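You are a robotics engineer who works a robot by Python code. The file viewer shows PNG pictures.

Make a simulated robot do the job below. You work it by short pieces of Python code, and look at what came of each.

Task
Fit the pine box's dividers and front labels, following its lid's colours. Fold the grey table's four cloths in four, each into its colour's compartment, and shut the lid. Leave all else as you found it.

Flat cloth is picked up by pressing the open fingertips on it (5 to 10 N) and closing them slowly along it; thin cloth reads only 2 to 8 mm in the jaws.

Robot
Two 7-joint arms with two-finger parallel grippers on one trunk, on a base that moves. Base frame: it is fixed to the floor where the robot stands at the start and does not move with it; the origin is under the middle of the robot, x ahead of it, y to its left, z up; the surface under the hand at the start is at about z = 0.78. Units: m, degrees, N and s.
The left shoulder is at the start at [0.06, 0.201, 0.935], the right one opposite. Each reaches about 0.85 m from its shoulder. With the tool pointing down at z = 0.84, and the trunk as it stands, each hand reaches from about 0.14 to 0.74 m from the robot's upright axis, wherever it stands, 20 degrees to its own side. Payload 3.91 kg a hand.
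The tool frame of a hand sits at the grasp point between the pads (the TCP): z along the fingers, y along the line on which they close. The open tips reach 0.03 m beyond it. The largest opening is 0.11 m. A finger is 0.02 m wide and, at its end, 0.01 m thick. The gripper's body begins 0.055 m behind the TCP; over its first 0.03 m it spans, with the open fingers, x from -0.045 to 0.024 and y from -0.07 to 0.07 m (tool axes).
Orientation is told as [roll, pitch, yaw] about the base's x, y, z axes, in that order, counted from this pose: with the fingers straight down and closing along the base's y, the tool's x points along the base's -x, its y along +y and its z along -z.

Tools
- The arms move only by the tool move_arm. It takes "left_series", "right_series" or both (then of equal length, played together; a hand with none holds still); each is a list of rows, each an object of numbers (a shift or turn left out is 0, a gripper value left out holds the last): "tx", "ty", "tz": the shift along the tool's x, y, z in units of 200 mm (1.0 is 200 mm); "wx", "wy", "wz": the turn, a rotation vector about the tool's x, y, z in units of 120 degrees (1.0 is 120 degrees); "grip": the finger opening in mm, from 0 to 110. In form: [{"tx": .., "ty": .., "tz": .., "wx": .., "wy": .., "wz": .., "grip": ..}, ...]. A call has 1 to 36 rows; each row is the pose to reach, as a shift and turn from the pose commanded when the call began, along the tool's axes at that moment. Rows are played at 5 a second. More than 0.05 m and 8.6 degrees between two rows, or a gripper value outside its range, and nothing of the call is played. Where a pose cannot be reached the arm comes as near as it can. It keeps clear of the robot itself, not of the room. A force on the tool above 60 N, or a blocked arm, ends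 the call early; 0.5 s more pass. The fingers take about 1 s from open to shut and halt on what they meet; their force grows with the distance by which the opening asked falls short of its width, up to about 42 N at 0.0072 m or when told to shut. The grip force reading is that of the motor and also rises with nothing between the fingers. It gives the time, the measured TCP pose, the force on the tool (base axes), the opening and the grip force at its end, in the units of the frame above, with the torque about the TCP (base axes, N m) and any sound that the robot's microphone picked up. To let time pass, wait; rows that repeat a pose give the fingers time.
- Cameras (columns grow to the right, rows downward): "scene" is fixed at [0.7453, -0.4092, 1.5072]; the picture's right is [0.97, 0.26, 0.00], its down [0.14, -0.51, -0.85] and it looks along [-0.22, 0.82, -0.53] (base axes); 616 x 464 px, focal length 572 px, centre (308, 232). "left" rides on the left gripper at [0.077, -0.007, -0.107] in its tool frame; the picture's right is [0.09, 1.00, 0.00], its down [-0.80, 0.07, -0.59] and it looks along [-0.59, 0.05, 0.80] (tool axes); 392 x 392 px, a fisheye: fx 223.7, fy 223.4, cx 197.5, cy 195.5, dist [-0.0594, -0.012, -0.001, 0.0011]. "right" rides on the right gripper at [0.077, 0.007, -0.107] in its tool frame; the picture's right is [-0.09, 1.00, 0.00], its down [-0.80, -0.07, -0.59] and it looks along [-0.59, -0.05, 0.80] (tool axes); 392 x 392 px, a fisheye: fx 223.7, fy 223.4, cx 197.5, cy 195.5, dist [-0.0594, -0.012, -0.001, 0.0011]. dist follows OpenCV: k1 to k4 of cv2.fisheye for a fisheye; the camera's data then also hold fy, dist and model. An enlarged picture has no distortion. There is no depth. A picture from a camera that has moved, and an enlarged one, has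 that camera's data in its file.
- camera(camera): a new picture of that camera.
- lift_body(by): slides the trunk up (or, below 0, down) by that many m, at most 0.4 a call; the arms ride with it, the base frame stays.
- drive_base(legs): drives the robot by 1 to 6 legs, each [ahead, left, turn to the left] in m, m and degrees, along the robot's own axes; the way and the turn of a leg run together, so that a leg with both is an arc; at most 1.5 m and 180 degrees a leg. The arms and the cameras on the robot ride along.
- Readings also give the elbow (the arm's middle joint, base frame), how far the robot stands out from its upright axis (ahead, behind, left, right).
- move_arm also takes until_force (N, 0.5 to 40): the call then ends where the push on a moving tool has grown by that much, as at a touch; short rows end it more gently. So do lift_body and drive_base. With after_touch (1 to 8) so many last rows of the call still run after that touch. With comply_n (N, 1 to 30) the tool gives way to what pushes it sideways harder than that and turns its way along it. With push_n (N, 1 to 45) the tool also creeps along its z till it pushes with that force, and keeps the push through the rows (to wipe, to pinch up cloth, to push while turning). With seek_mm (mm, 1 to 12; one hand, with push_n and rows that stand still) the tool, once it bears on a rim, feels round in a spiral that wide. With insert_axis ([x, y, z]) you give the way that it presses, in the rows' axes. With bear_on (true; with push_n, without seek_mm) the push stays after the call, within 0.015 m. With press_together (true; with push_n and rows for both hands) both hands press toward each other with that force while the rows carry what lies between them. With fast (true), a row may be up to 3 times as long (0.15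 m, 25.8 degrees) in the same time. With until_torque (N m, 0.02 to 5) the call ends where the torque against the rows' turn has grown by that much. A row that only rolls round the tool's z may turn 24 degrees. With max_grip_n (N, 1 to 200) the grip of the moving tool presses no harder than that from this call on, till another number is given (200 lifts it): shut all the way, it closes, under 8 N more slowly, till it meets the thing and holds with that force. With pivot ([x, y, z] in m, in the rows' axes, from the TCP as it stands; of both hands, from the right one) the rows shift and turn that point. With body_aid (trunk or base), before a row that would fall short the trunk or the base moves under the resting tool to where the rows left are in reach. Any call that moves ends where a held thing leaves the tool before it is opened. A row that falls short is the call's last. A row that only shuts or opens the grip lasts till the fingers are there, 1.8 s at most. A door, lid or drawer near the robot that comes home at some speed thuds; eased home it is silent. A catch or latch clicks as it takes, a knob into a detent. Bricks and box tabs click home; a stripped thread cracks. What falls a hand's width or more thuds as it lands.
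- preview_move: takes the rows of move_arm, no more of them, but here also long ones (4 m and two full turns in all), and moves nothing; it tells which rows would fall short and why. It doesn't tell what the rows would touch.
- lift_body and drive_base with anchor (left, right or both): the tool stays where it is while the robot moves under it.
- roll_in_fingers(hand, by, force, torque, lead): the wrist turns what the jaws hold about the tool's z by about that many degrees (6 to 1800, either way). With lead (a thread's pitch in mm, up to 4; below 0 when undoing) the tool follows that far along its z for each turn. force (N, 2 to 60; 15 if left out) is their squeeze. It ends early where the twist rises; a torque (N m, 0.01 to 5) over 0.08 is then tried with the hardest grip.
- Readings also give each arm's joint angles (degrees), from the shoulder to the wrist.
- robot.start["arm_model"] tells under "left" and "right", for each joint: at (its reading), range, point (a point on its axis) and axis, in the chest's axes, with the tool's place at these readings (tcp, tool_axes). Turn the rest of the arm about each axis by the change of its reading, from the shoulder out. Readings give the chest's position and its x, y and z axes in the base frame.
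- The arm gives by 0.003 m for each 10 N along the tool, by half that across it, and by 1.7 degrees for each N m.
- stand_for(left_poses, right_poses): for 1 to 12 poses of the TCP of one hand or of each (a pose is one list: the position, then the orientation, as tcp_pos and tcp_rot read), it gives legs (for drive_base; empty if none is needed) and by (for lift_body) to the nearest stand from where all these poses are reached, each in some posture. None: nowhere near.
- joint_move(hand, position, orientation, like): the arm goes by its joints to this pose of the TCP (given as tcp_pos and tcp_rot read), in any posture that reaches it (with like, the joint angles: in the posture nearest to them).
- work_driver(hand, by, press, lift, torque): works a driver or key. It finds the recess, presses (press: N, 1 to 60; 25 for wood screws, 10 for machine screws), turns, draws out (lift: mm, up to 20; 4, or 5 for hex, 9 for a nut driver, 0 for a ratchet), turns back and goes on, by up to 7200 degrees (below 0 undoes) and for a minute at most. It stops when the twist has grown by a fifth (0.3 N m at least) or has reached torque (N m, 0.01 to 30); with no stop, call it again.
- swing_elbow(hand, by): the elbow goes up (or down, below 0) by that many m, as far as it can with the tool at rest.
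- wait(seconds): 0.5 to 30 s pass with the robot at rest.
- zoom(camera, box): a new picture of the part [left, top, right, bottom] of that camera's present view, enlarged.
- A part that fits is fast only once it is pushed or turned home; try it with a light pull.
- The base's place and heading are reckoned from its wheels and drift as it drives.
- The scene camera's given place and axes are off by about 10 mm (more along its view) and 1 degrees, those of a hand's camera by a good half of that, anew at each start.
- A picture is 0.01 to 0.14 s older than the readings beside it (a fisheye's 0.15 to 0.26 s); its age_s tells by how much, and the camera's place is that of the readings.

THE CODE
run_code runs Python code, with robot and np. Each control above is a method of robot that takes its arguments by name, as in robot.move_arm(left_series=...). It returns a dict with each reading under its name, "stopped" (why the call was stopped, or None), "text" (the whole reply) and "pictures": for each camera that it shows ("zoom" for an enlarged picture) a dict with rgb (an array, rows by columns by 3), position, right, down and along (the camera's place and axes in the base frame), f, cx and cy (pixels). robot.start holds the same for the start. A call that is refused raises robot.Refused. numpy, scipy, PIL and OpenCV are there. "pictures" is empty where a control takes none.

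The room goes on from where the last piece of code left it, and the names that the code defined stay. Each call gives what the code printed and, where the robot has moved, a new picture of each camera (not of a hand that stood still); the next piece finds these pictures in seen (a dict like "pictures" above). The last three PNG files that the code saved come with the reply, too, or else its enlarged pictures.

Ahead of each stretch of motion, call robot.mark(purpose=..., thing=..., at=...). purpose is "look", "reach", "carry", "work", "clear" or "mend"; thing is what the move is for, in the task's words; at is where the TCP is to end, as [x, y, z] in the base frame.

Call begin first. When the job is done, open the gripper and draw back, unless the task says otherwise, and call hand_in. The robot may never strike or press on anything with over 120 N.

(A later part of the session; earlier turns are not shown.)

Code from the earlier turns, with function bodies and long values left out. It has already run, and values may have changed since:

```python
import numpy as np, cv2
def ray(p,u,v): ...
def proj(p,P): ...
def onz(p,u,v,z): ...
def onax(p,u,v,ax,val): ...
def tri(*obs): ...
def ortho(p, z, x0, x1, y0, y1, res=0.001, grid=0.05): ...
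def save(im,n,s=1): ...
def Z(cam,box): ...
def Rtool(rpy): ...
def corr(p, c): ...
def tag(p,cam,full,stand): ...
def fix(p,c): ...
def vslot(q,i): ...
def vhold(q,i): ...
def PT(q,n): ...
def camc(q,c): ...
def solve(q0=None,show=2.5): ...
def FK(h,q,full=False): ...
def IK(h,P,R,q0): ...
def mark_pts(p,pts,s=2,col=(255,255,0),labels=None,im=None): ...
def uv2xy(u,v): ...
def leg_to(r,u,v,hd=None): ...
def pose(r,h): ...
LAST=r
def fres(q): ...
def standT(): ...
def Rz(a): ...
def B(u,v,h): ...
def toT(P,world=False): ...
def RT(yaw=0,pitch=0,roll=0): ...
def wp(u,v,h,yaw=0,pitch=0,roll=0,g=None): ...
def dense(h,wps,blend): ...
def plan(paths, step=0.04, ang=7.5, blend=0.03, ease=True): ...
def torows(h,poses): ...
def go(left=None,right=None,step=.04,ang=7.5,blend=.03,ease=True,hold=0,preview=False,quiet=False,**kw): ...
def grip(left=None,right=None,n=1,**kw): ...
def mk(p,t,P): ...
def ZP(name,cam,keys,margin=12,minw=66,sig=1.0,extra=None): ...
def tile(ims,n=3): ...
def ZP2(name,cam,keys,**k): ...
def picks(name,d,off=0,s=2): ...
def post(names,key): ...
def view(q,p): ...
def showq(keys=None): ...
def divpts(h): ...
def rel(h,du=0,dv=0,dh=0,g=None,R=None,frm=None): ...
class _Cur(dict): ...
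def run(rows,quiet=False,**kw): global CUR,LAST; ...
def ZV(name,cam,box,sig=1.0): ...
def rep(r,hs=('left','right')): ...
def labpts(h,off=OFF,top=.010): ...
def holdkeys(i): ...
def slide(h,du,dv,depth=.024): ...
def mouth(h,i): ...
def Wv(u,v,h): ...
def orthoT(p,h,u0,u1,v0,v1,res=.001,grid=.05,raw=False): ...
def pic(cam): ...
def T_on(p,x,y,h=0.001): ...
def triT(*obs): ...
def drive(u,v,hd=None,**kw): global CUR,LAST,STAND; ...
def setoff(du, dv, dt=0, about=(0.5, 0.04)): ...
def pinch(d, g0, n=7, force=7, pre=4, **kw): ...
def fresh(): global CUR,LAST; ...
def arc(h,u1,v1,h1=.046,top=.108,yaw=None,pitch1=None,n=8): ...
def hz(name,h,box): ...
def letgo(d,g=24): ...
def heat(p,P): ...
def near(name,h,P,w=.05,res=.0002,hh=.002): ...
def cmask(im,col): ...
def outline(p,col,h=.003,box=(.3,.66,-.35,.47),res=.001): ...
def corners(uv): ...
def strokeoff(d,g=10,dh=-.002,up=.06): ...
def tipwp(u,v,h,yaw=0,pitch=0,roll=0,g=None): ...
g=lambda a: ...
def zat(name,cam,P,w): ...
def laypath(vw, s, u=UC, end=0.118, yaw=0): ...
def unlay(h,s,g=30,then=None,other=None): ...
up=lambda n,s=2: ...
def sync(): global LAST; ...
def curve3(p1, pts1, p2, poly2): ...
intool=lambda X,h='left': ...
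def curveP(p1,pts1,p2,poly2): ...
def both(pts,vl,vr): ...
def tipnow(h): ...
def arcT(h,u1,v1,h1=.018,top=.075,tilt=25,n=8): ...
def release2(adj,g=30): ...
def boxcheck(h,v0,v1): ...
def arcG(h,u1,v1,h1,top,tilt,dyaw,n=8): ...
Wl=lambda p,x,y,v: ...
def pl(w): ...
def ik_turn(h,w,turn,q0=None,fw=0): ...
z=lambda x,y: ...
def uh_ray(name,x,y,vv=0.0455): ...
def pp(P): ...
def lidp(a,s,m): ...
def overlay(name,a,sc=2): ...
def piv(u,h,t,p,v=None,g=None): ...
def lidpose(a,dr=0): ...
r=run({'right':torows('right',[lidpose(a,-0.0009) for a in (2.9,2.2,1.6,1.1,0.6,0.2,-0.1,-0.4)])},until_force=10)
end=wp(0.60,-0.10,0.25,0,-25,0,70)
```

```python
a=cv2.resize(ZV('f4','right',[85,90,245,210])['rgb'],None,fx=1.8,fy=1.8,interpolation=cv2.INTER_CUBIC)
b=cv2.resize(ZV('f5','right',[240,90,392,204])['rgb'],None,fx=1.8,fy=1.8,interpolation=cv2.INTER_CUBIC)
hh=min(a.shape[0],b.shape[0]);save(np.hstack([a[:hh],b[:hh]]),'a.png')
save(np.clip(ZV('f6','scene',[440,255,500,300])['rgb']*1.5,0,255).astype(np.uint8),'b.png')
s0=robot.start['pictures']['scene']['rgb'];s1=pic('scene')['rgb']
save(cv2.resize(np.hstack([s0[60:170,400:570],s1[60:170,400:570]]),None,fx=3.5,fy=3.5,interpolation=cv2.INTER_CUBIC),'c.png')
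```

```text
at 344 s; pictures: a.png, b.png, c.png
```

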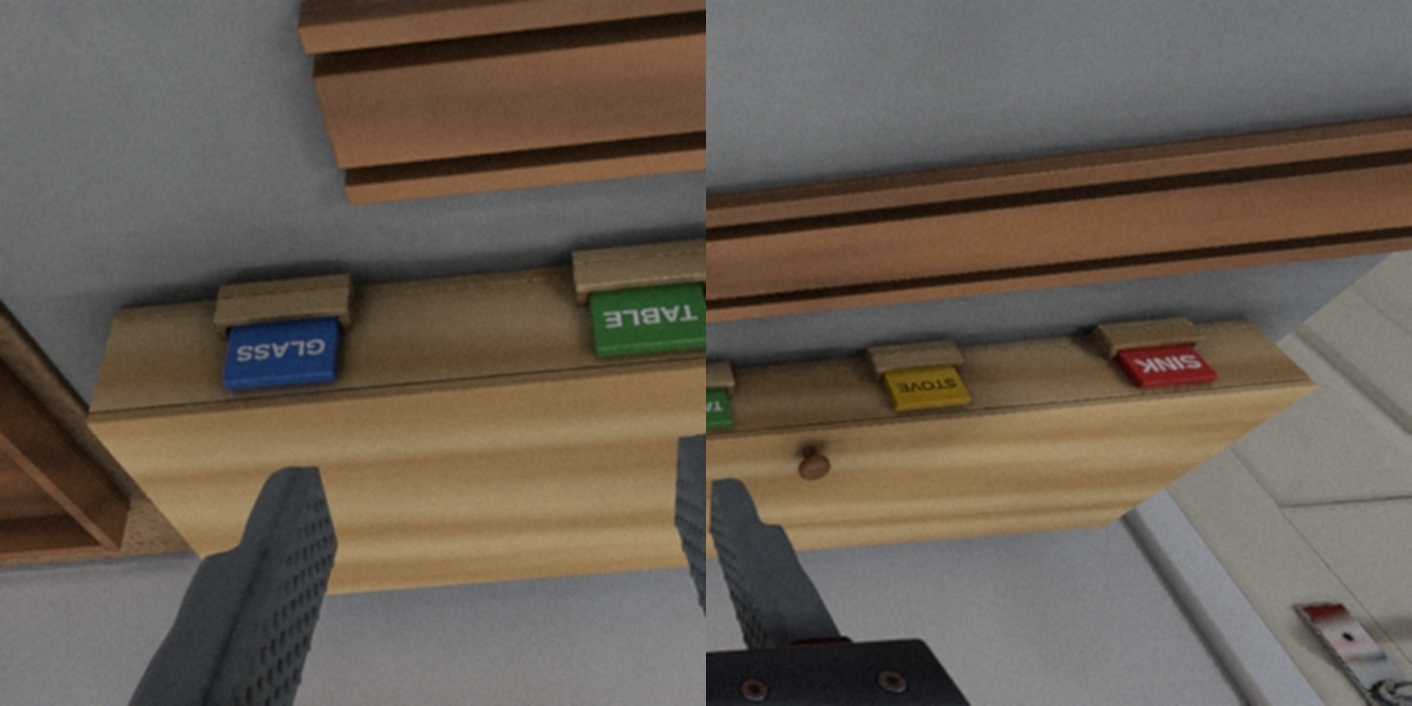

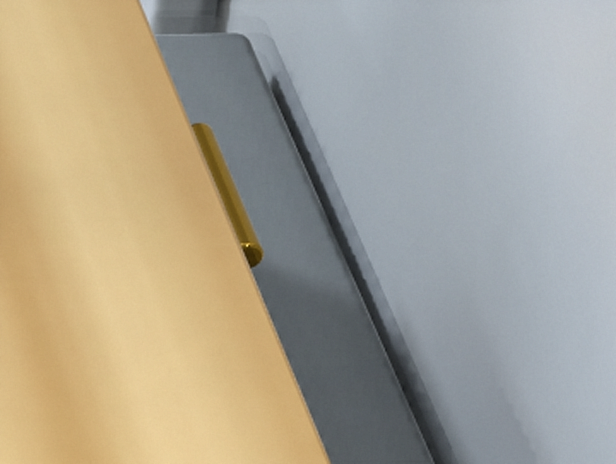

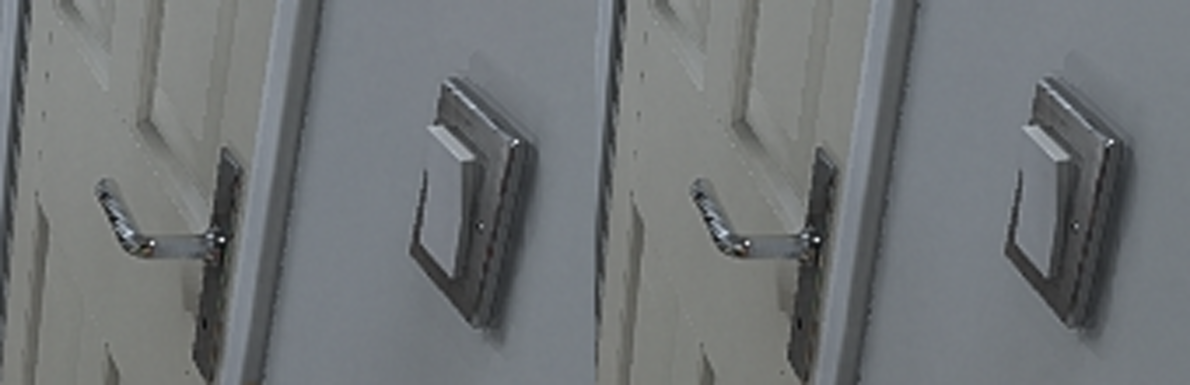

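Request:
hand_in()

```text
Handed in.
```

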